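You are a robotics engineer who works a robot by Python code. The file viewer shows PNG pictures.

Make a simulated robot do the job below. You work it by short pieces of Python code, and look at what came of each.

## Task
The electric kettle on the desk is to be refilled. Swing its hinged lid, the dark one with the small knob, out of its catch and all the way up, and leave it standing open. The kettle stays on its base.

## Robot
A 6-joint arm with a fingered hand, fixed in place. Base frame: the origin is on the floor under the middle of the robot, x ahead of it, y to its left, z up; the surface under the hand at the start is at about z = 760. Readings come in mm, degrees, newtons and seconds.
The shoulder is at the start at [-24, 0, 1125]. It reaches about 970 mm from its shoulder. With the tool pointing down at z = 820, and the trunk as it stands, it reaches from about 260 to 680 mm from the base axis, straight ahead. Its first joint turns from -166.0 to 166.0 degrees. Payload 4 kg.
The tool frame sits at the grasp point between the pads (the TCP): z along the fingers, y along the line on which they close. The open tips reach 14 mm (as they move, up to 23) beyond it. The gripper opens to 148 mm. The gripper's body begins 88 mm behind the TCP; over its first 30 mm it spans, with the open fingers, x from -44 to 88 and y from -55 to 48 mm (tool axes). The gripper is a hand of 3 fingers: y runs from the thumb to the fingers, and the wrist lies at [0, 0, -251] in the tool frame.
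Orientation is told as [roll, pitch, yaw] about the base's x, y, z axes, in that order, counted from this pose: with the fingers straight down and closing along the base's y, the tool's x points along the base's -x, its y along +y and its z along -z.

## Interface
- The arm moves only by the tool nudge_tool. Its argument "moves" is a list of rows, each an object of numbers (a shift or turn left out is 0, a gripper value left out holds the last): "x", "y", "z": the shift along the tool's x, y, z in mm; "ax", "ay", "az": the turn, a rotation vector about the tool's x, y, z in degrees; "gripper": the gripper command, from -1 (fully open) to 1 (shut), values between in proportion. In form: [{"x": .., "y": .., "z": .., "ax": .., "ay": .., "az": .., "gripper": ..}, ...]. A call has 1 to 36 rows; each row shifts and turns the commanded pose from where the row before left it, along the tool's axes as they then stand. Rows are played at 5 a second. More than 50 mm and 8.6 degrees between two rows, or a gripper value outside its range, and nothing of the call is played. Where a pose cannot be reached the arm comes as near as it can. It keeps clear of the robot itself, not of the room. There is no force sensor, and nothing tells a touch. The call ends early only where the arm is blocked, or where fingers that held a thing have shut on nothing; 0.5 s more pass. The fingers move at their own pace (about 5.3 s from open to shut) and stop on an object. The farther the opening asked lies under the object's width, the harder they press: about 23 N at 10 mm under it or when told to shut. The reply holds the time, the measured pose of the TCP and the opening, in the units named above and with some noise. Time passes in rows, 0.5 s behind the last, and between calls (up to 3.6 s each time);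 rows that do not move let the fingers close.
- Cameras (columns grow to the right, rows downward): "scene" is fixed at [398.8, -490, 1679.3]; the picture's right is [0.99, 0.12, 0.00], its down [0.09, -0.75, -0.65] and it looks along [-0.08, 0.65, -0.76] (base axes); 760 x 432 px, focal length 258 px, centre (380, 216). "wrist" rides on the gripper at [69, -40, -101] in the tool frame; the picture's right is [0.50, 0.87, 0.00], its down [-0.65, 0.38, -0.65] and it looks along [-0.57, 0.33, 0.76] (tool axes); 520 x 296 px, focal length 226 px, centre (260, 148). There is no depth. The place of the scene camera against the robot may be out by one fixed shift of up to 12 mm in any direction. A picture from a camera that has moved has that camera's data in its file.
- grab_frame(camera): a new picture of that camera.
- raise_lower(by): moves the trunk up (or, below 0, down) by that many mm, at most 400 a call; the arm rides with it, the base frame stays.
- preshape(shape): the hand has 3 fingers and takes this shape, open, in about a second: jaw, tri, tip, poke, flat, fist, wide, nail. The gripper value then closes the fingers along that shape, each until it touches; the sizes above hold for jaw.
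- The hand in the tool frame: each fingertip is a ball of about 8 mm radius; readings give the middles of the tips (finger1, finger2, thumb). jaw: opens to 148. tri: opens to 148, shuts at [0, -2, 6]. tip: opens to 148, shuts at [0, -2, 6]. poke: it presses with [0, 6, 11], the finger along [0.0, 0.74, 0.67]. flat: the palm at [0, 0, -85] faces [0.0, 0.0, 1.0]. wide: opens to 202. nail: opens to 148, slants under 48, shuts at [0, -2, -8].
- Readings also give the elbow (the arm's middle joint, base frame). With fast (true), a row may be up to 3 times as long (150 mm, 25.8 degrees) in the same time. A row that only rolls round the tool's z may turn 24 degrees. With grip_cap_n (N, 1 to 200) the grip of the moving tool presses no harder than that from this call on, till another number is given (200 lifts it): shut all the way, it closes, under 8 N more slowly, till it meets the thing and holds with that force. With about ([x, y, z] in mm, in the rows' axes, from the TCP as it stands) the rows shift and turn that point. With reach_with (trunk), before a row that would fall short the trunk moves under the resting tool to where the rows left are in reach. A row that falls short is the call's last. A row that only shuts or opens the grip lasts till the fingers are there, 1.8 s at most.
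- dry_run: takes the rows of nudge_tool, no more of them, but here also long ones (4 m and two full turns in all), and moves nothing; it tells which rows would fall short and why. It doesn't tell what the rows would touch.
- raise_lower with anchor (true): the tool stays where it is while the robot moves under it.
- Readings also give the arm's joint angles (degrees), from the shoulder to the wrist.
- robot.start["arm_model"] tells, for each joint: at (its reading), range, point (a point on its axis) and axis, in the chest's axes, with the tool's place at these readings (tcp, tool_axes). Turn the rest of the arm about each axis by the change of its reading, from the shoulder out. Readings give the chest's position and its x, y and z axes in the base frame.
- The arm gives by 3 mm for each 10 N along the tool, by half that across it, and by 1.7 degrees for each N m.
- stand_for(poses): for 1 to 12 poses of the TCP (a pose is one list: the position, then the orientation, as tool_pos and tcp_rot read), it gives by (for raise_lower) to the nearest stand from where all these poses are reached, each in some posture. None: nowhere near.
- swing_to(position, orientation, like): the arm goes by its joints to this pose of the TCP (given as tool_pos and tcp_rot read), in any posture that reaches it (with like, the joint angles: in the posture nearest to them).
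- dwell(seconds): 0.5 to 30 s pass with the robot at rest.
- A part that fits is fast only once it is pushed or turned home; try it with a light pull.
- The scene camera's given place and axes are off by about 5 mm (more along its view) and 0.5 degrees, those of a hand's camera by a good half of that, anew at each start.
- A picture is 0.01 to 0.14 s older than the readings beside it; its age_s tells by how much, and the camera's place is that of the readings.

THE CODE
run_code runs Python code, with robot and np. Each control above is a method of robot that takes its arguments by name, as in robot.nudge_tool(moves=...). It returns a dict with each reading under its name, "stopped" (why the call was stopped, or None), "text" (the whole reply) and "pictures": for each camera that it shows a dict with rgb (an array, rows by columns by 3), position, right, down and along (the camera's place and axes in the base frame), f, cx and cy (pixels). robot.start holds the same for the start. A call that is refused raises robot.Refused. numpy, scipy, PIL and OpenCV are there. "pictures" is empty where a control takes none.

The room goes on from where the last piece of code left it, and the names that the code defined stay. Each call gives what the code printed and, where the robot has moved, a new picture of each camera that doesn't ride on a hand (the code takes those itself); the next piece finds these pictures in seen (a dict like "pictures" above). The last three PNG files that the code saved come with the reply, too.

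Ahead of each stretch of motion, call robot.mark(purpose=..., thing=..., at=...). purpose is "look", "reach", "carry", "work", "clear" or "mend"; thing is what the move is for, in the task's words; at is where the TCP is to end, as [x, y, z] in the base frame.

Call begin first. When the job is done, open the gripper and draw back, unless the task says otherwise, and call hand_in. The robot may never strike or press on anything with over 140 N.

Request:
begin()

```text
The code runs in /workdir/runs/start0.
t: 0.0
tool_pos: [298.6, 298.4, 1255.2]
tcp_rot: [0.0, 0.0, 0.0]
grip_width: 148.2
shape: jaw
fingertips: [[70.8, 40.8, 6.1], [-70.8, 41.1, 5.6], [0.5, -82.1, 6.0]]
joint angles: [-47.9, 3.1, 0.0, 85.2, -5.7, 86.7, -42.1]
elbow: [62.7, 42.1, 1492.3]
trunk travel left (down, up): [-275.0, 42.0]
chest position: [-54.8, -0.7, 1129.4]
chest axes: [[0.9912, 0.0004, -0.1322], [-0.0004, 1.0, 0.0], [0.1322, 0.0, 0.9912]]
at 0 s; pictures: scene
```

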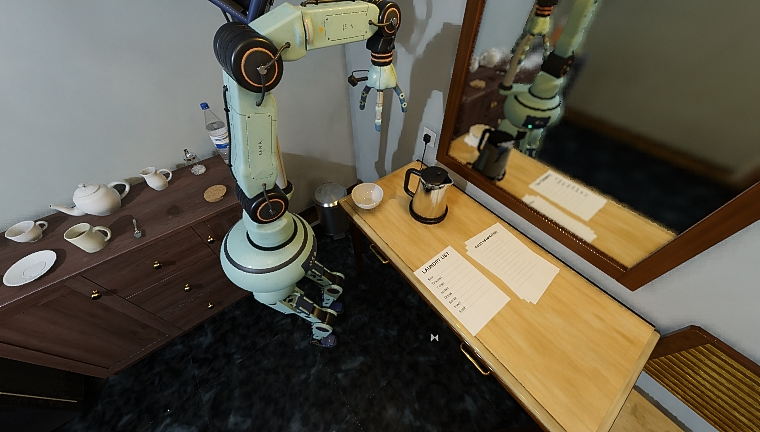

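```python
from PIL import Image
import json
s=robot.start
print({k:v for k,v in s.items() if k not in('pictures',)})
def save(p,name,box=None,k=1):
    im=Image.fromarray(np.asarray(p['rgb']).astype(np.uint8))
    if box: im=im.crop(box)
    im=im.resize((im.width*k,im.height*k),Image.LANCZOS); im.save(name)
sc=robot.grab_frame(camera='scene')['pictures']['scene']
w=robot.grab_frame(camera='wrist')['pictures']['wrist']
for p in (sc,w): print({k:v for k,v in p.items() if k!='rgb'})
save(sc,'a.png',(380,140,480,240),9)
save(w,'b.png',None,2)
```

```text
{'stopped': None, 'text': 't: 0.0\ntool_pos: [298.6, 298.4, 1255.2]\ntcp_rot: [0.0, 0.0, 0.0]\ngrip_width: 148.2\nshape: jaw\nfingertips: [[70.8, 40.8, 6.1], [-70.8, 41.1, 5.6], [0.5, -82.1, 6.0]]\njoint angles: [-47.9, 3.1, 0.0, 85.2, -5.7, 86.7, -42.1]\nelbow: [62.7, 42.1, 1492.3]\ntrunk travel left (down, up): [-275.0, 42.0]\nchest position: [-54.8, -0.7, 1129.4]\nchest axes: [[0.9912, 0.0004, -0.1322], [-0.0004, 1.0, 0.0], [0.1322, 0.0, 0.9912]]', 't': 0.0, 'tool_pos': [298.6, 298.4, 1255.2], 'tcp_rot': [0.0, 0.0, 0.0], 'grip_width': 148.2, 'shape': 'jaw', 'fingertips': [[70.8, 40.8, 6.1], [-70.8, 41.1, 5.6], [0.5, -82.1, 6.0]], 'joint angles': [-47.9, 3.1, 0.0, 85.2, -5.7, 86.7, -42.1], 'elbow': [62.7, 42.1, 1492.3], 'trunk travel left (down, up)': [-275.0, 42.0], 'chest position': [-54.8, -0.7, 1129.4], 'chest axes': [[0.9912, 0.0004, -0.1322], [-0.0004, 1.0, 0.0], [0.1322, 0.0, 0.9912]], 'arm_model': {'at': [-47.87, 3.06, 0.0, 85.15, -5.67, 86.66, -42.06], 'range': [[-164.0, 164.0], [-84.0, 118.0], [0.0, 0.0], [2.0, 147.0], [-164.0, 164.0], [-115.0, 115.0], [-172.0, 172.0]], 'point': [[30.0, 0.0, -167.5], [30.0, 0.0, 0.0], [34.0, 4.5, 112.2], [68.9, 43.0, 371.8], [142.2, 124.1, 413.3], [299.8, 298.3, 420.6], [309.1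, 298.3, 351.2]], 'axis': [[0.0, 0.0, -1.0], [-0.7417, 0.6708, 0.0], [0.0, 0.0, 0.0], [-0.7417, 0.6708, 0.0], [0.6704, 0.7413, 0.0311], [-0.736, 0.6698, -0.0987], [0.1329, 0.0001, -0.9911]], 'slides': [False, False, False, False, False, False, False], 'tcp': [333.1, 298.3, 172.1], 'tool_axes': [[-0.9911, -0.0002, -0.1329], [-0.0002, 1.0, 0.0], [0.1329, 0.0001, -0.9911]]}}
{'position': array([ 398.8, -490. , 1679.3]), 'right': array([0.9926, 0.1211, 0.    ]), 'down': array([ 0.0919, -0.7533, -0.6512]), 'along': array([-0.0789,  0.6464, -0.7589]), 'f': 257.5, 'cx': 380.0, 'cy': 216.0, 'age_s': 0.036}
{'position': array([ 230. ,  259.2, 1356.3]), 'right': array([-5.003e-01,  8.658e-01, -4.000e-04]), 'down': array([0.6544, 0.3783, 0.6547]), 'along': array([ 0.5671,  0.3273, -0.7559]), 'f': 226.3, 'cx': 260.0, 'cy': 148.0, 'age_s': 0.036}
at 0 s; pictures: a.png, b.png
```

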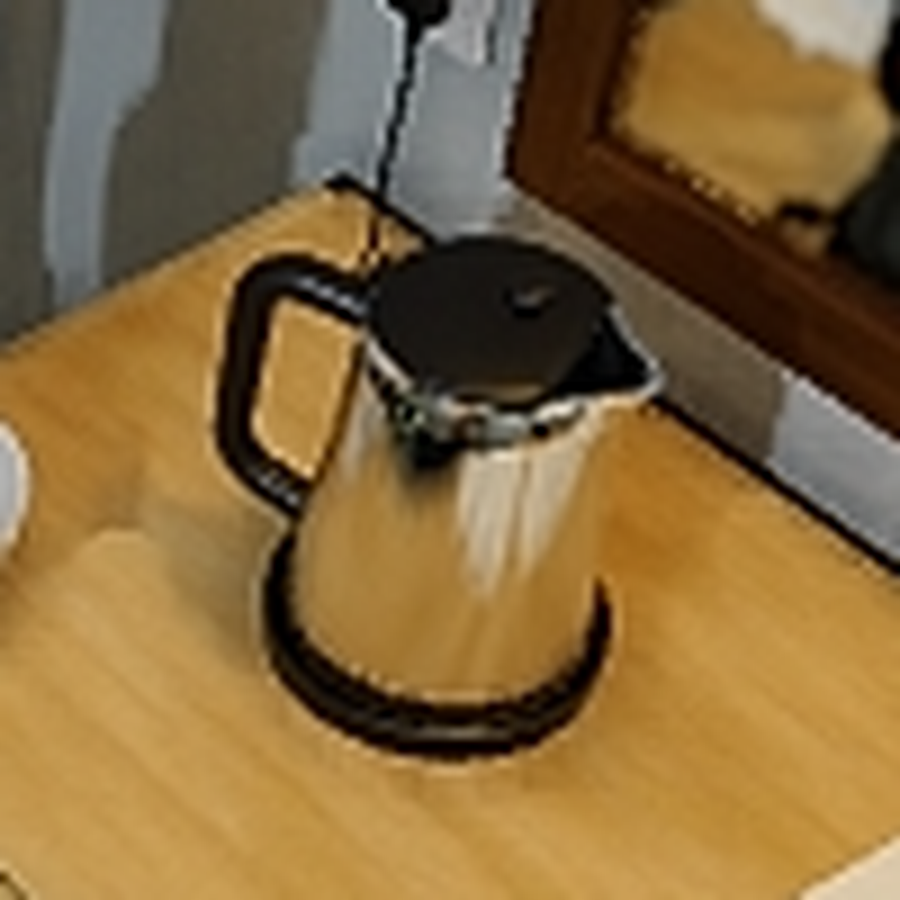

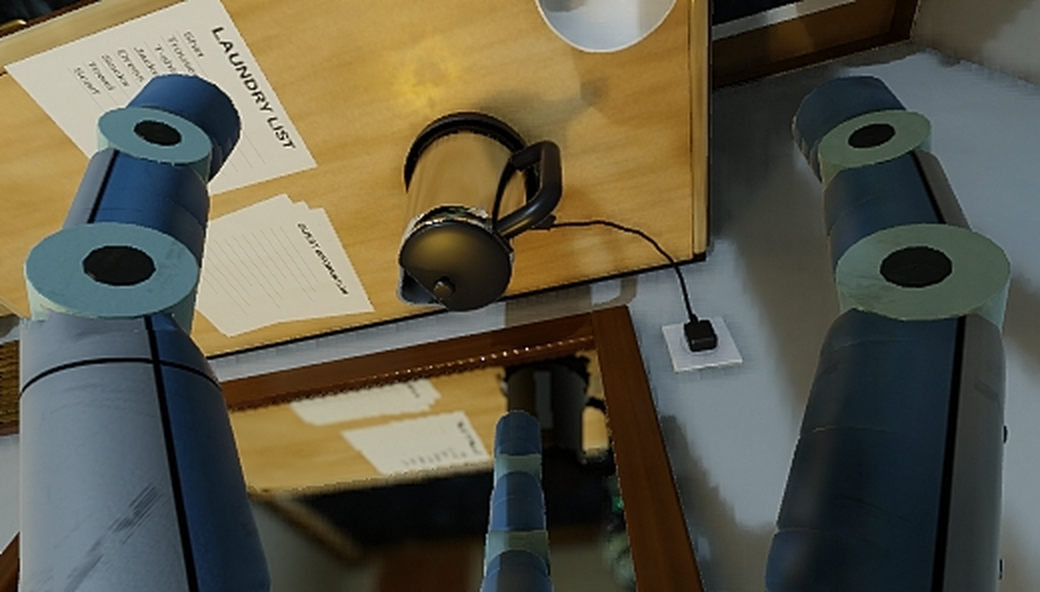

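```python
save(w,'b.png',(185,45,305,165),8)
save(sc,'a.png',(400,155,460,200),16)
def ray(p,u,v):
    d=np.array(p['along'])+np.array(p['right'])*(u-p['cx'])/p['f']+np.array(p['down'])*(v-p['cy'])/p['f']
    return np.array(p['position'],float),d/np.linalg.norm(d)
def tri(*obs):
    A=np.zeros((3,3));b=np.zeros(3);rs=[ray(*o) for o in obs]
    for o,d in rs:
        M=np.eye(3)-np.outer(d,d);A+=M;b+=M@o
    x=np.linalg.solve(A,b)
    return x,[round(float(np.linalg.norm(np.cross(x-o,d))),1) for o,d in rs]
def onz(p,u,v,z):
    o,d=ray(p,u,v);return o+d*(z-o[2])/d[2]
def proj(p,X):
    d=np.asarray(X,float)-p['position'];z=d@p['along']
    return np.stack([p['cx']+p['f']*(d@p['right'])/z,p['cy']+p['f']*(d@p['down'])/z],-1)
print(tri((sc,380+530/9,140+297/9),(w,221.5,145)))
print(tri((sc,380+490/9,140+318/9),(w,228,133)))
print(onz(sc,380+437/9,140+630/9,770), onz(w,234,85,770))
```

```text
(array([535.02369874, 342.96510209, 998.85687627]), [3.5, 3.5])
(array([518.10082723, 347.54143865, 978.68643304]), [6.3, 6.3])
[528.5555985  349.68541132 770.        ] [506.48968385 335.76649763 770.        ]
at 0 s; pictures: b.png, a.png
```

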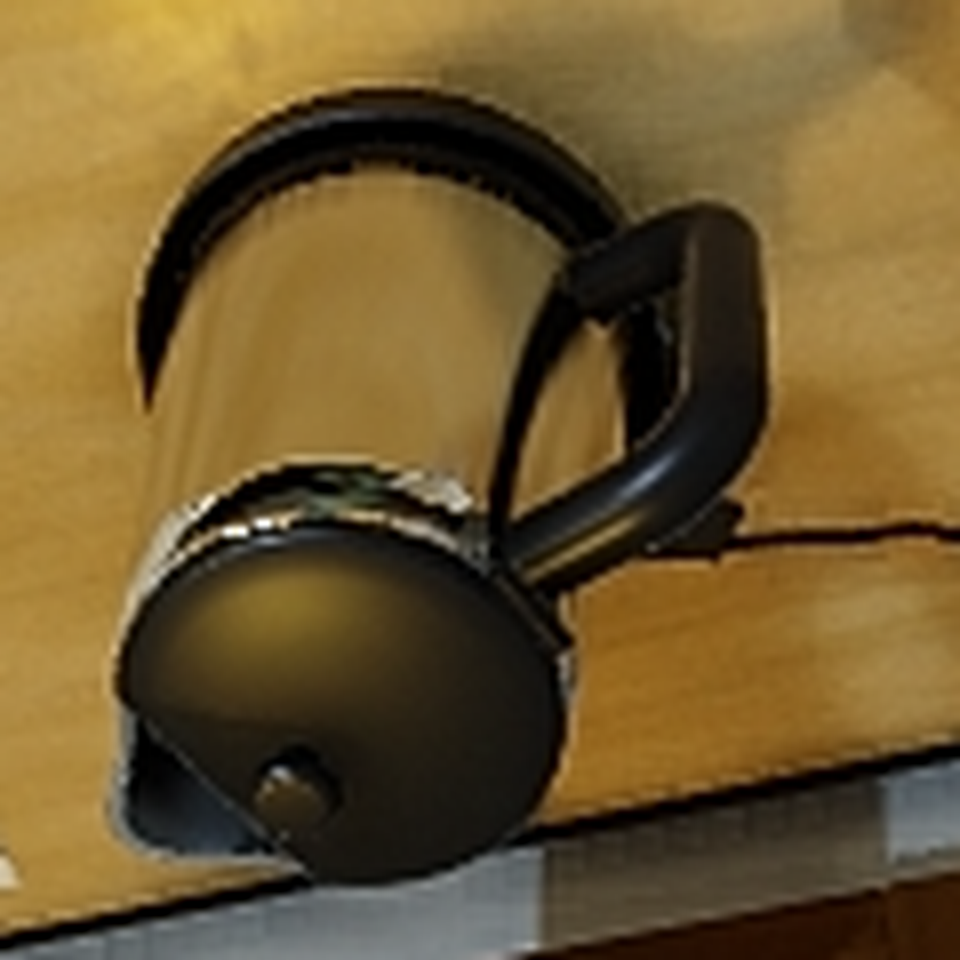

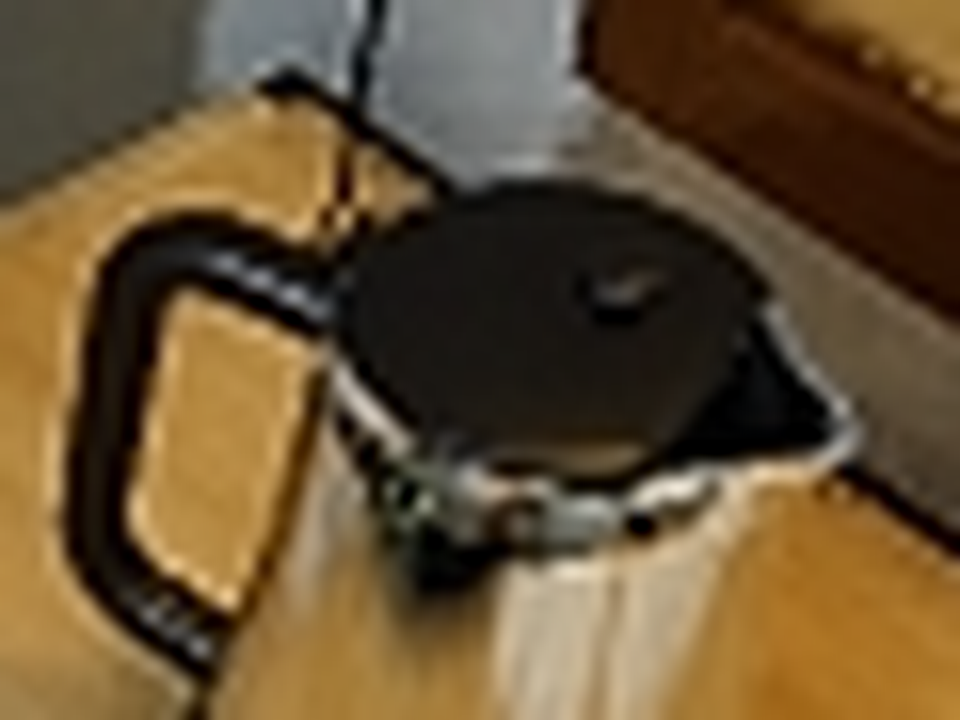

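```python
def W(x,y): return (w,185+x/8,45+y/8)
def S(x,y): return (sc,400+x/16,155+y/16)
print('knob',tri(S(622,275),W(290,797)))
print('spout',tri(S(850,435),W(122,835)))
print('handle root',tri(S(335,305),W(515,565)))
print('handle corner',tri(S(150,250),W(725,430)))
print('chord ends',tri(S(655,470),W(128,705)),tri(S(765,305),W(305,875)))
for z in (975,985):
  print(z)
  for n,q in dict(h1=(505,575),h2=(565,650),c1=(128,705),c2=(305,875),top=(310,525),r=(565,730),bot=(380,882),l=(117,670),sp=(122,835)).items():
    print(n,onz(*W(*q),z).round(1))
# desk, wall
print('desk corner',tri((sc,417.5,160),(w,354,129)))
print('paper',tri((sc,451,245.5),(w,158.5,83)), tri((sc,413.5,272.5),(w,105,-8)))
for uv in ((417.5,160),(658,335),(338,201),(545,431)): print(onz(sc,*uv,760).round())
print('mirror corner',tri((sc,436,160),(w,314,153)))
print('socket',tri((sc,426.5,138),(w,350,167)))
```

```text
knob (array([ 533.2502791 ,  342.1379392 , 1002.25120544]), [5.0, 5.0])
spout (array([591.79791576, 313.32789357, 978.62791739]), [6.9, 6.9])
handle root (array([465.01227595, 369.35622011, 963.42589365]), [4.9, 4.9])
handle corner (array([413.50780286, 400.67818923, 950.27729556]), [7.1, 7.1])
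chord ends (array([544.60184277, 297.47220943, 978.60744965]), [4.3, 4.3]) (array([574.7972941 , 361.93524488, 980.74482779]), [4.1, 4.1])
975
h1 [456.9 362.8 975. ]
h2 [469.3 386.9 975. ]
c1 [542.4 295.8 975. ]
c2 [574.9 361.  975. ]
top [468.  314.9 975. ]
r [492.  399.6 975. ]
bot [566.7 380.7 975. ]
l [533.  289.3 975. ]
sp [586.6 310.4 975. ]
985
h1 [450.9 360.1 985. ]
h2 [463.  383.5 985. ]
c1 [534.2 294.9 985. ]
c2 [565.9 358.3 985. ]
top [461.7 313.4 985. ]
r [485.2 396.  985. ]
bot [557.8 377.5 985. ]
l [525.1 288.5 985. ]
sp [577.3 309.1 985. ]
desk corner (array([464.21617299, 757.80668093, 744.47629591]), [5.0, 5.0])
paper (array([616.52857857, 155.18607211, 765.58038282]), [7.9, 7.9]) (array([461.09200532,   6.07976509, 772.2448723 ]), [9.0, 9.0])
[467. 743. 760.]
[1297. -118.  760.]
[ 85. 365. 760.]
[ 846. -423.  760.]
mirror corner (array([554.42301401, 638.66778248, 842.46568961]), [4.1, 4.1])
socket (array([491.26027683, 690.75925327, 933.32524237]), [6.2, 6.2])
at 0 s; pictures: none, as the robot has not moved
```

```python
from scipy.spatial.transform import Rotation as Ro, Slerp
R0=np.diag([-1.,1,-1])
def Rof(rpy): return Ro.from_euler('xyz',rpy,degrees=True).as_matrix()@R0
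def rpyof(R): return Ro.from_matrix(R@R0).as_euler('xyz',degrees=True)
def rows_from(p,R,poses,grips=None):
    rows=[]
    for i,(q,Q) in enumerate(poses):
        d=R.T@(q-p); a=Ro.from_matrix(R.T@Q).as_rotvec(degrees=True)
        r=dict(x=float(d[0]),y=float(d[1]),z=float(d[2]),ax=float(a[0]),ay=float(a[1]),az=float(a[2]))
        if grips is not None:
            g=grips[i] if hasattr(grips,'__len__') else grips
            if g is not None: r['gripper']=float(g)
        rows.append(r);p,R=q,Q
    return rows
def line(p,R,q,Q,n,ease=True):
    sl=Slerp([0,1],Ro.from_matrix([R,Q]));out=[]
    for i in range(1,n+1):
        t=i/n
        if ease: t=0.5-0.5*np.cos(np.pi*t)
        out.append((p+(q-p)*t,sl(min(t,1)).as_matrix()))
    return out
def gval(wd): return 1-2*wd/148.
P=np.array(s['tool_pos']);R=Rof(s['tcp_rot'])
hd=np.radians(-26);ex=np.array([np.cos(hd),np.sin(hd),0]);ey=np.array([-ex[1],ex[0],0])
H=np.array([463,375,977.]);K=np.array([533,342,1003.])
def arc(K,RK,H,ax,angs):
    return [(H+Ro.from_rotvec(ax*np.radians(a)).apply(K-H),Ro.from_rotvec(ax*np.radians(a)).as_matrix()@RK) for a in angs]
for yaw in (34,-26,94):
    RK=Rof([0,0,yaw])
    poses=[(K+[0,0,90],RK),(K,RK)]+arc(K,RK,H,-ey,range(10,121,10))
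    print(yaw,robot.dry_run(moves=rows_from(P,R,poses))['text'])
print(poses[-3][0])
```

```text
34 would fall short: row 14 (row 14: joint 5 at its end (1 is at the shoulder); short by 11.0 mm and 7.0 degrees; no clear posture reaches the last pose from here; it does with the tool turned by [8.0, 12.0, -3.0] degrees about the base axes; with reach_with the robot looks for a place from which the rows are in reach)
fingertips at the last pose, as now bent (base frame): [[428.0, 348.0, 974.0], [450.0, 474.0, 1035.0], [364.0, 379.0, 1097.0]]
-26 would fall short: row 14 (row 14: joint 5 at its end (1 is at the shoulder); short by 11.0 mm and 8.0 degrees; no clear posture reaches the last pose from here; it does with the tool turned by [7.0, 13.0, 0.0] degrees about the base axes; with reach_with the robot looks for a place from which the rows are in reach)
fingertips at the last pose, as now bent (base frame): [[464.0, 422.0, 973.0], [400.0, 453.0, 1096.0], [378.0, 327.0, 1035.0]]
94 would fall short: row 14 (row 14: joint 5 at its end (1 is at the shoulder); short by 11.0 mm and 8.0 degrees; no clear posture reaches the last pose from here; it does with the tool turned by [9.0, 10.0, -6.0] degrees about the base axes; with reach_with the robot looks for a place from which the rows are in reach)
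fingertips at the last pose, as now bent (base frame): [[378.0, 326.0, 1035.0], [464.0, 421.0, 974.0], [400.0, 452.0, 1097.0]]
[ 428.35876006  393.03694283 1048.69137458]
at 0 s; pictures: scene
```

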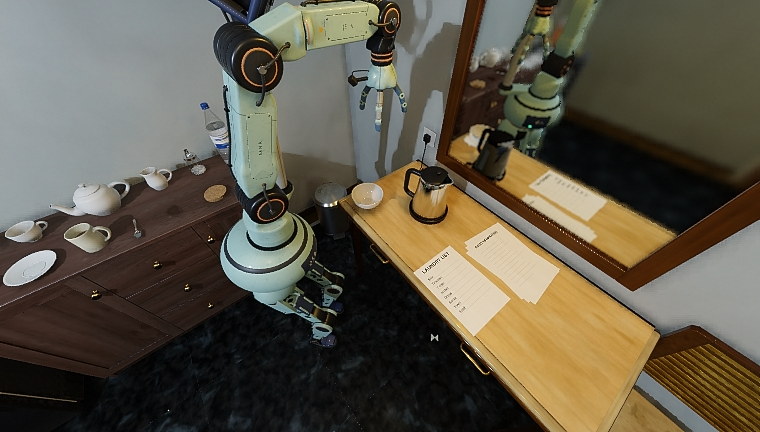

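```python
print('room corner',onz(w,455,20,0))
RK=Rof([0,0,34])
T=K+[0,0,70]
robot.mark(purpose='reach',thing='knob of the kettle lid',at=[float(v) for v in K])
poses=line(P,R,T,RK,14)
r=robot.nudge_tool(moves=rows_from(P,R,poses,gval(60)))
P,R=poses[-1]
print(r['text'],list(r['pictures']))
g=robot.grab_frame(camera='wrist');w1=g['pictures']['wrist'];print(g['text'])
save(w1,'b.png',None,2)
print(proj(w1,K))
```

```text
room corner [ -51.89492526 1293.83103861    0.        ]
t: 3.3
tool_pos: [532.5, 341.5, 1073.3]
tcp_rot: [-0.1, 0.0, 33.9]
grip_width: 61.5
shape: jaw
fingertips: [[33.0, 18.9, 5.6], [-33.1, 19.2, 4.8], [0.0, -38.2, 5.8]]
joint angles: [-32.9, 42.4, 0.0, 50.5, -4.2, 80.7, -90.4]
elbow: [241.5, 153.8, 1341.2]
joints allow a turn about the tool's z of: [260.0, -80.0]
trunk travel left (down, up): [-275.0, 42.0]
chest position: [-54.9, -0.7, 1129.4]
chest axes: [[0.9912, 0.0, -0.1321], [0.0, 1.0, 0.0], [0.1321, 0.0, 0.9912]] []
taken
[261.90106041  83.53411472]
at 3 s; pictures: scene, b.png
```

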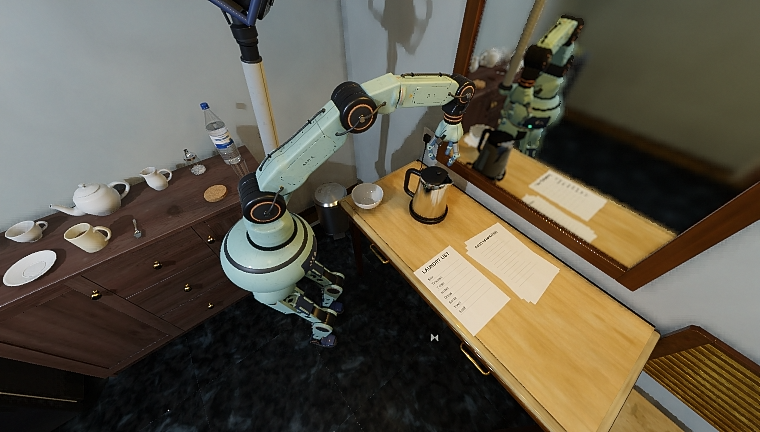

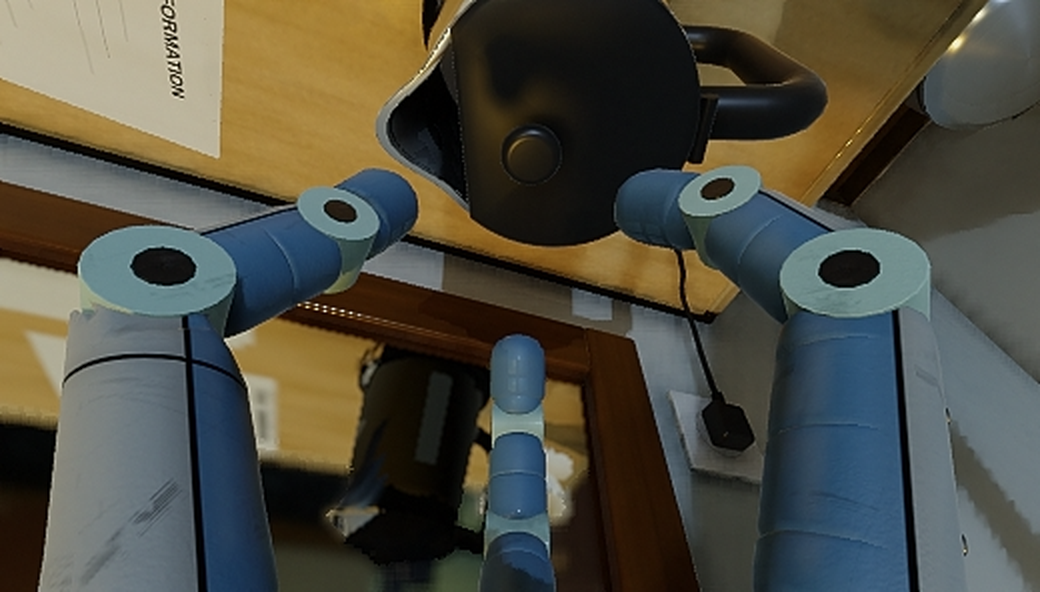

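```python
def avg(cam,n=6):
    ps=[robot.grab_frame(camera=cam)['pictures'][cam] for _ in range(n)]
    p=dict(ps[0]);p['rgb']=np.mean([np.asarray(q['rgb'],float) for q in ps],0)
    for k in ('position','right','down','along'): p[k]=np.mean([q[k] for q in ps],0)
    return p
def saveg(p,name,box=None,k=1,gam=0.55):
    q=dict(p);q['rgb']=255*(np.asarray(p['rgb'],float)/255)**gam;save(q,name,box,k)
w1=avg('wrist')
saveg(w1,'a.png',(180,0,420,135),5)
saveg(w1,'b.png',(240,50,290,100),16)
saveg(w1,'c.png',(325,30,385,90),14)
print({k:v for k,v in w1.items() if k!='rgb'})
```

```text
{'position': array([ 499.4,  270.1, 1174.2]), 'right': array([-0.8964,  0.4432,  0.0013]), 'down': array([0.3365, 0.6786, 0.653 ]), 'along': array([ 0.2885,  0.5857, -0.7574]), 'f': 226.3, 'cx': 260.0, 'cy': 148.0, 'age_s': 0.031}
at 3 s; pictures: a.png, b.png, c.png
```

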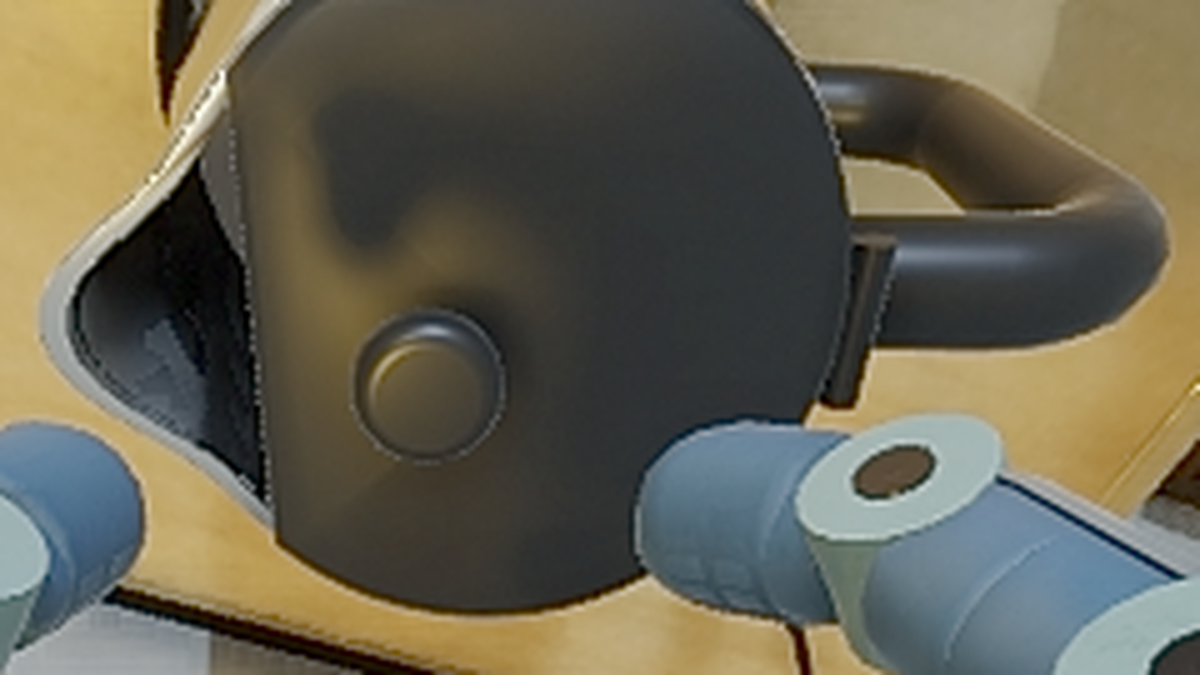

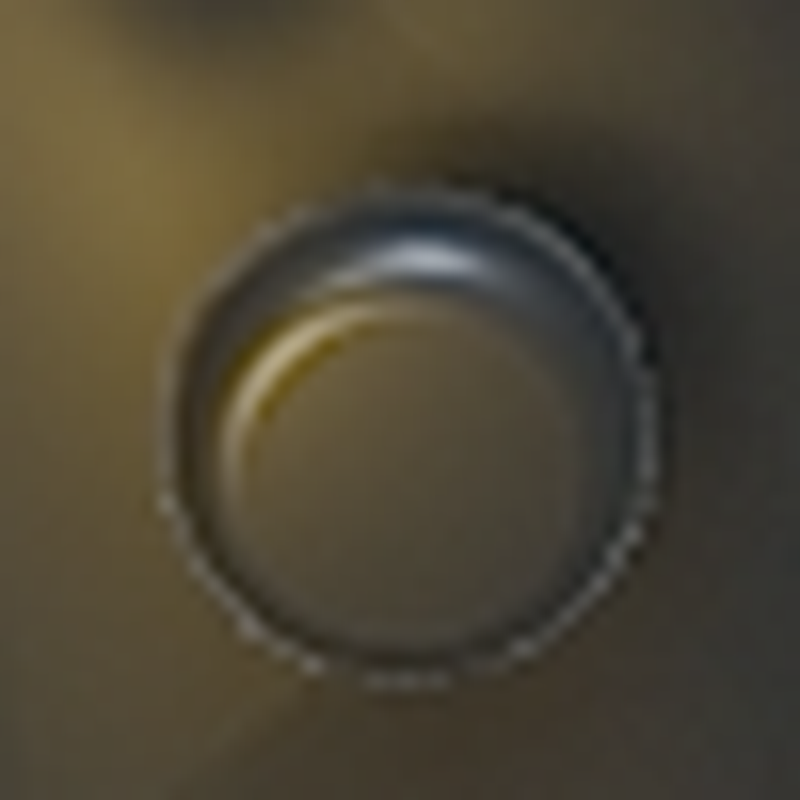

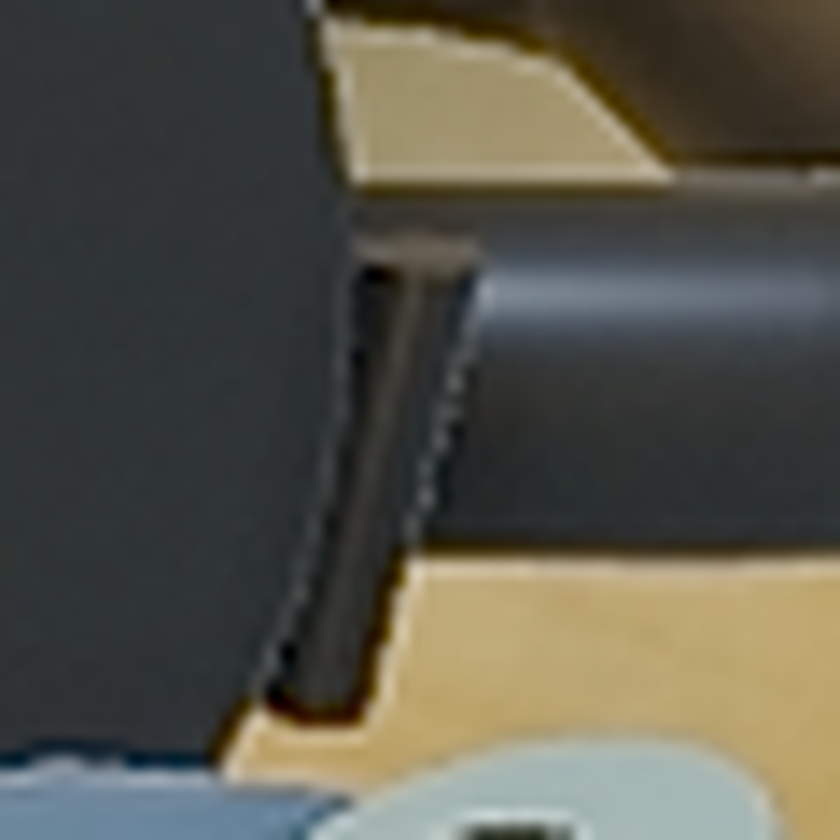

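```python
def A(x,y): return (w1,180+x/5,y/5)
def B(x,y): return (w1,240+x/16,50+y/16)
def C(x,y): return (w1,325+x/14,30+y/14)
print('knob top',tri(B(405,475),W(290,797)))
print('knob mid',tri(B(410,435),W(299,788)))
print('c1',tri(A(229,72),W(128,705)),'c2',tri(A(276,540),W(305,875)))
print('spout',tri(A(42,320),W(118,835)))
print('h1',tri(C(420,255),W(505,575)),'h2',tri(C(320,705),W(565,650)))
for z in (970,975,980):
    a,b,c,d=onz(*C(420,255),z),onz(*C(320,705),z),onz(*A(229,72),z),onz(*A(276,540),z)
    print(z,a.round(1),b.round(1),((a+b)/2).round(1),np.degrees(np.arctan2(*(b-a)[1::-1]))-90,np.degrees(np.arctan2(*(d-c)[1::-1]))-90,((c+d)/2).round(1))
# fingertip check
Rm=Rof(r['tcp_rot']);Pm=np.array(r['tool_pos'])
for t in r['fingertips']: 
    X=Pm+Rm@np.array(t);print(proj(w1,X), 8*226.3/((X-w1['position'])@w1['along']))
saveg(w,'a.png',(195,100,265,160),14)
from PIL import ImageDraw
def overlay(p,name,box,k,circles=(),pts=(),gam=.6):
    im=Image.fromarray((255*(np.asarray(p['rgb'],float)/255)**gam).astype(np.uint8)).crop(box)
    im=im.resize((im.width*k,im.height*k),Image.LANCZOS);d=ImageDraw.Draw(im)
    for X,rad in circles:
        v=X-p['position'];v/=np.linalg.norm(v);a=np.cross(v,[0.1,0.2,1]);a/=np.linalg.norm(a);b=np.cross(v,a)
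        uv=(proj(p,[X+rad*(a*np.cos(t)+b*np.sin(t)) for t in np.linspace(0,6.284,40)])-box[:2])*k
        d.line([tuple(q) for q in uv],fill=(255,0,0))
    for X in pts:
        u,v=(proj(p,X)-box[:2])*k;d.ellipse((u-2,v-2,u+2,v+2),fill=(0,255,0))
    im.save(name)
overlay(w1,'b.png',(150,50,370,220),5,[(Pm+Rm@np.array(t),8) for t in r['fingertips']])
```

```text
knob top (array([ 529.369257  ,  340.55357833, 1000.38356928]), [0.8, 0.8])
knob mid (array([529.39373208, 341.76019012, 995.04996564]), [0.1, 0.1])
c1 (array([537.66317703, 292.69991913, 980.49647864]), [2.6, 2.6]) c2 (array([571.22432955, 361.03362189, 980.45622897]), [1.6, 1.6])
spout (array([589.865822  , 309.54038734, 972.02867522]), [0.3, 0.3])
h1 (array([455.01825716, 360.77302515, 977.12697601]), [1.4, 1.4]) h2 (array([466.64610313, 384.94682303, 978.57707987]), [0.7, 0.7])
970 [453.2 362.5 970. ] [465.1 389.1 970. ] [459.2 375.8 970. ] -23.914424355713308 -25.38900646197932 [557.8 329.4 970. ]
975 [454.4 360.2 975. ] [465.9 386.2 975. ] [460.1 373.2 975. ] -23.914424355713308 -25.389006461979378 [556.4 328.  975. ]
980 [455.5 357.9 980. ] [466.7 383.3 980. ] [461.1 370.6 980. ] -23.914424355713265 -25.389006461979278 [554.9 326.5 980. ]
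[325.55840001 101.44356352] 15.147539908719647
[262.95986781 176.24794529] 11.57312104308625
[200.78164059 101.88804689] 15.123796165477584
at 3 s; pictures: a.png, b.png
```

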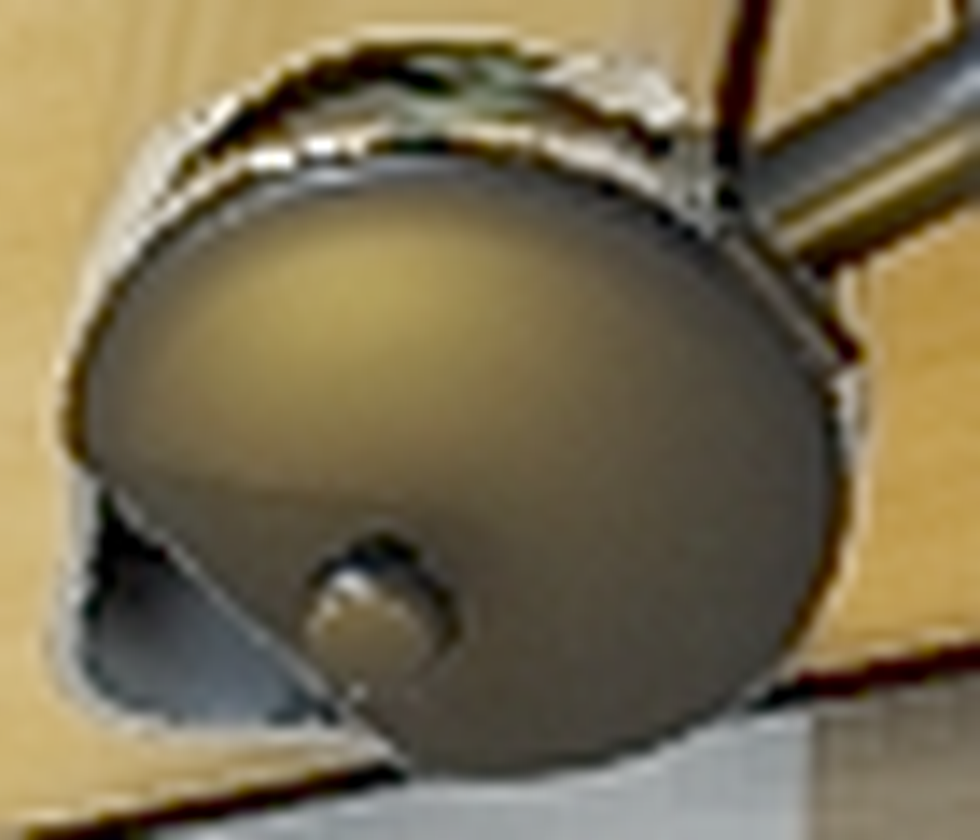

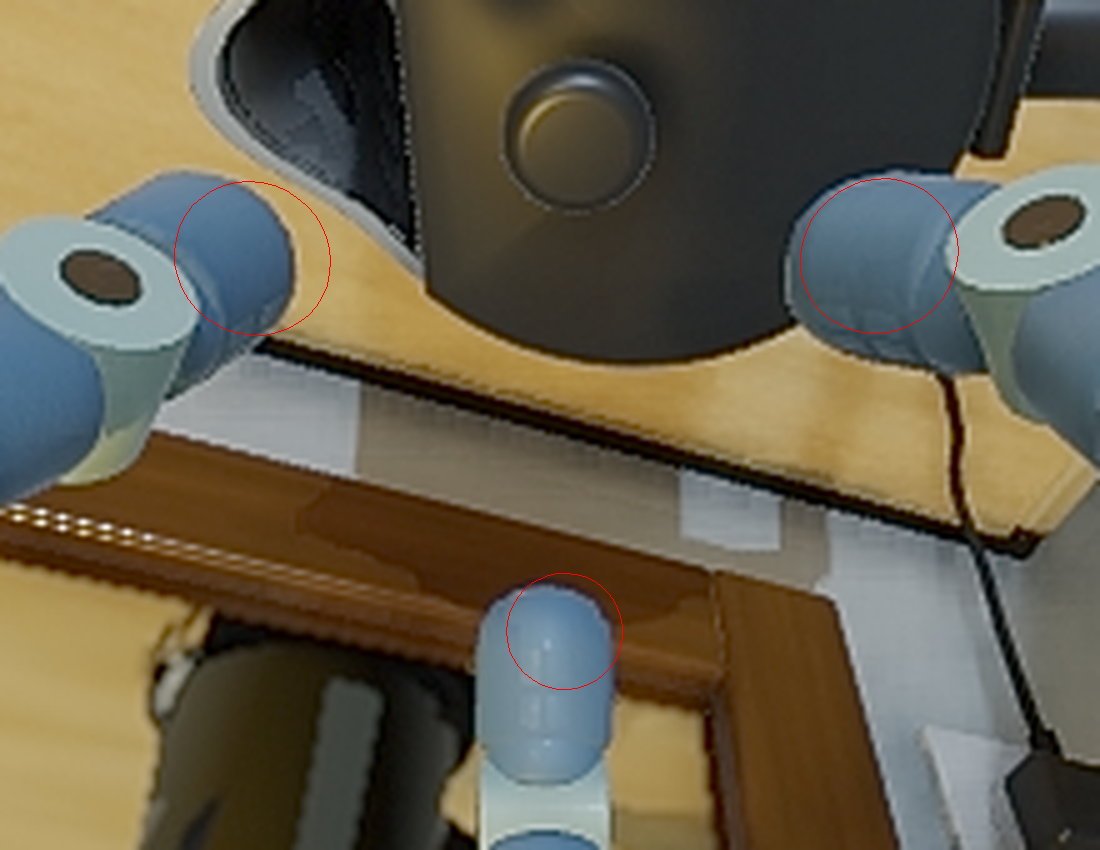

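```python
robot.mark(purpose='reach',thing='knob of the kettle lid',at=[527.3,342.3,1000])
poses=line(P,R,np.array([527.3,342.3,1016]),RK,6)
r=robot.nudge_tool(moves=rows_from(P,R,poses,gval(44)))
P,R=poses[-1]
print(r['text'])
w2=avg('wrist');r2=r
print({k:v for k,v in w2.items() if k!='rgb'})
Rm=Rof(r['tcp_rot']);Pm=np.array(r['tool_pos'])
saveg(w2,'a.png',None,2)
overlay(w2,'b.png',(180,70,340,200),7,[(Pm+Rm@np.array(t),8) for t in r['fingertips']],[np.array([527.3,342,1000.3])])
```

```text
t: 5.0
tool_pos: [527.9, 340.7, 1016.6]
tcp_rot: [-0.1, 0.1, 33.9]
grip_width: 43.6
shape: jaw
fingertips: [[26.0, 15.2, 5.5], [-26.1, 14.2, 5.9], [-0.6, -30.5, 5.1]]
joint angles: [-32.8, 43.1, 0.0, 58.6, -4.3, 71.9, -89.8]
elbow: [245.8, 154.5, 1338.4]
joints allow a turn about the tool's z of: [260.0, -80.0]
trunk travel left (down, up): [-275.0, 42.0]
chest position: [-54.8, -0.7, 1129.5]
chest axes: [[0.9912, 0.0, -0.1322], [0.0, 1.0, 0.0], [0.1322, 0.0, 0.9912]]
{'position': array([ 493.3,  270.3, 1117.6]), 'right': array([-8.968e-01,  4.425e-01, -1.000e-04]), 'down': array([0.3352, 0.6796, 0.6525]), 'along': array([ 0.2888,  0.5851, -0.7578]), 'f': 226.3, 'cx': 260.0, 'cy': 148.0, 'age_s': 0.021}
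at 5 s; pictures: scene, a.png, b.png
```

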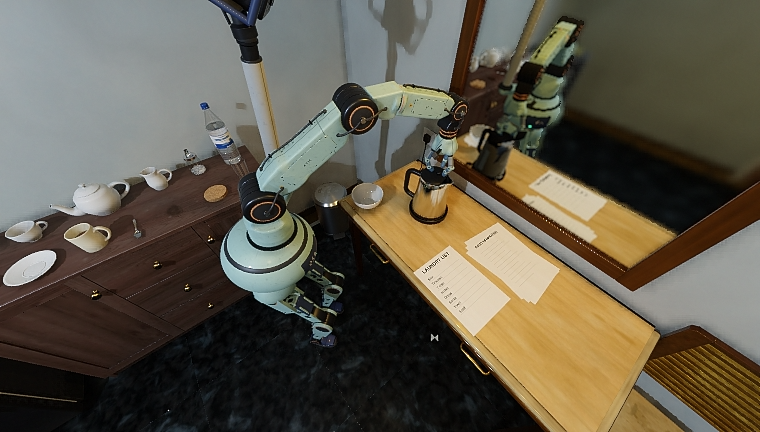

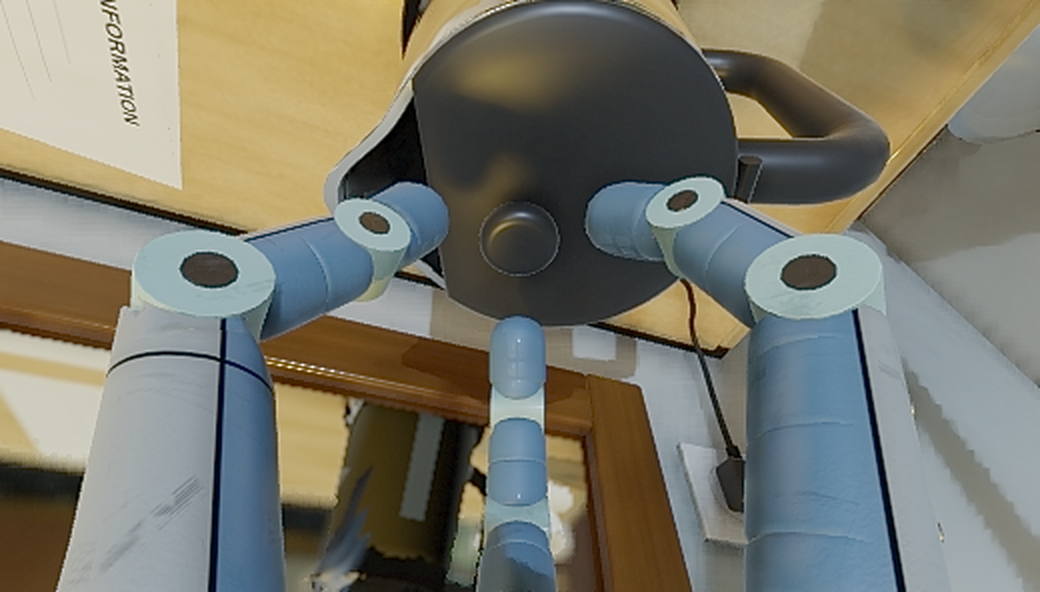

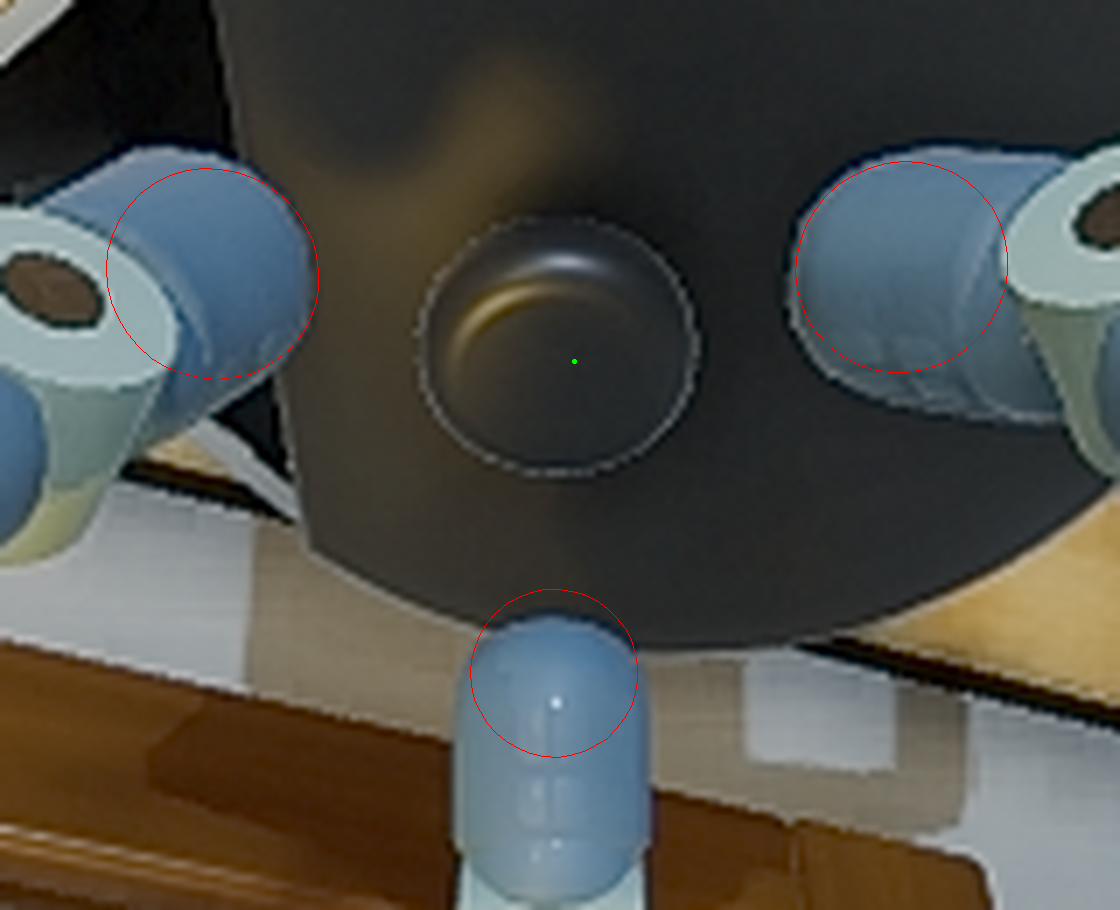

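```python
def fix(p,Pc,Rc):
    q=dict(p);q['position']=np.array(Pc)+Rc@np.array([69.2,-40,-101.]);return q
f0=fix(w,[298.6,298.2,1255.2],Rof([0,0,0]))
f1=fix(w1,[533.1,341.5,1073.2],Rof([0,0,33.9]))
f2=fix(w2,[527.6,341.6,1016.4],Rof([0,0,33.9]))
def D(x,y): return (f2,180+x/7,70+y/7)
def E(x,y): return (f2,x/2,y/2)
def F(o,f): return (f,)+o[1:]
print('knob mid',tri(F(B(410,435),f1),D(558,346),F(W(299,788),f0)),tri(F(B(410,435),f1),D(558,346)))
print('knob top',tri(F(B(405,475),f1),D(556,372),F(W(290,797),f0)))
print('c1',tri(F(A(229,72),f1),E(413,82),F(W(128,705),f0)),tri(F(A(229,72),f1),E(413,82)))
print('c2',tri(F(A(276,540),f1),D(310,548),F(W(305,875),f0)),tri(F(A(276,540),f1),D(310,548)))
print('h1',tri(F(C(420,255),f1),E(752,160),F(W(505,575),f0)),tri(F(C(420,255),f1),E(752,160)))
saveg(w2,'a.png',(345,55,405,115),14)
saveg(w2,'b.png',(190,20,290,160),7)
```

```text
knob mid (array([527.64147809, 340.70592835, 996.93534578]), [0.1, 0.6, 0.5]) (array([ 526.99218822,  339.18505024, 1000.45295246]), [0.1, 0.1])
knob top (array([ 527.39655732,  339.46897973, 1002.61924177]), [0.6, 0.7, 1.3])
c1 (array([536.19229006, 291.32416305, 981.26378488]), [1.7, 1.2, 2.9]) (array([535.43941769, 289.56286752, 983.77329029]), [0.2, 0.2])
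c2 (array([567.97354036, 359.41592234, 984.21600081]), [1.4, 1.0, 2.2]) (array([569.71464192, 361.76658073, 982.12167092]), [0.4, 0.4])
h1 (array([453.42090469, 359.23509152, 978.34237285]), [0.9, 1.0, 1.6]) (array([453.70590606, 357.44615401, 979.97599989]), [0.4, 0.4])
at 5 s; pictures: a.png, b.png
```

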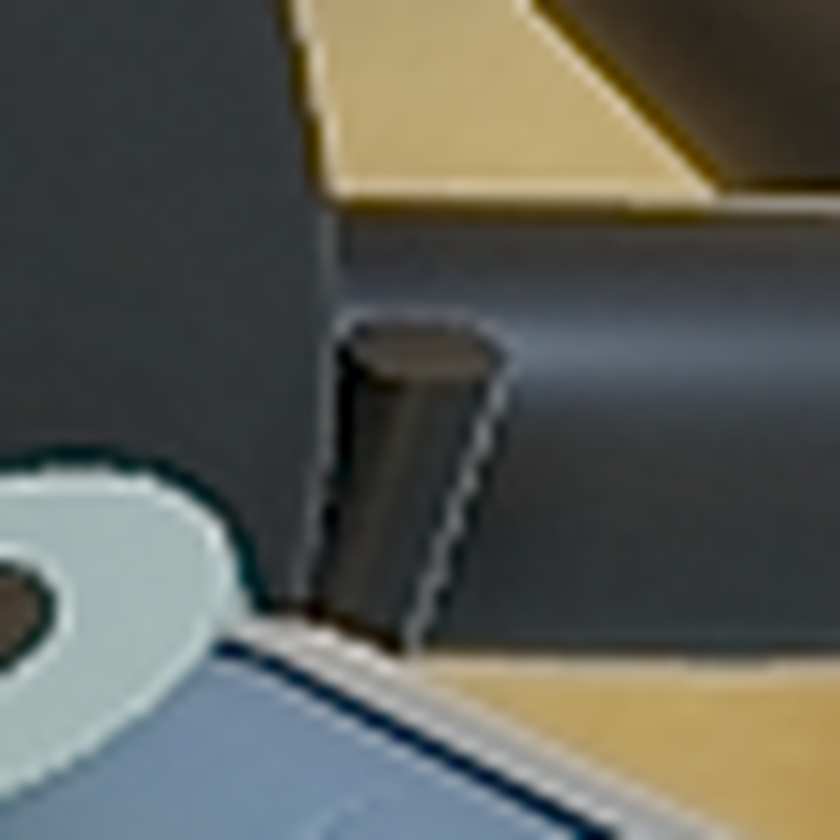

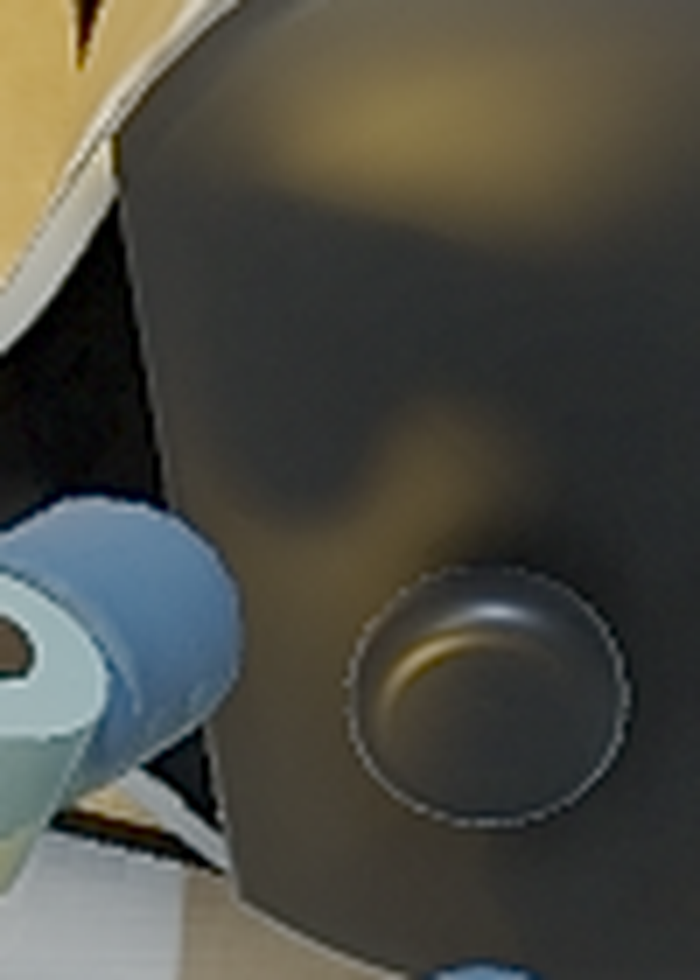

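```python
robot.mark(purpose='reach',thing='knob of the kettle lid',at=[527.2,341.0,998.5])
poses=line(P,R,np.array([527.2,341.0,998.5]),RK,4)
poses+= [poses[-1]]*2
r=robot.nudge_tool(moves=rows_from(P,R,poses,[None]*4+[1,1]),grip_cap_n=15)
P,R=poses[-1]
print(r['text'])
w3=avg('wrist');r3=r
saveg(w3,'a.png',None,2)
saveg(w3,'b.png',(190,80,330,200),7)
sc3=avg('scene');save(sc3,'c.png',(380,130,480,230),8)
```

```text
t: 7.9
tool_pos: [526.8, 340.3, 1000.4]
tcp_rot: [0.2, 0.3, 33.9]
grip_width: 18.2
shape: jaw
fingertips: [[13.7, 8.1, 4.0], [-12.8, 7.3, 4.5], [0.0, -13.0, 4.9]]
joint angles: [-32.6, 43.9, 0.0, 59.9, -4.1, 70.1, -90.1]
elbow: [249.8, 155.9, 1335.5]
joints allow a turn about the tool's z of: [260.0, -80.0]
trunk travel left (down, up): [-275.0, 42.0]
chest position: [-55.2, -0.8, 1129.4]
chest axes: [[0.9913, 0.0, -0.1319], [0.0, 1.0, 0.0001], [0.1319, -0.0001, 0.9913]]
at 8 s; pictures: scene, a.png, b.png, c.png
```

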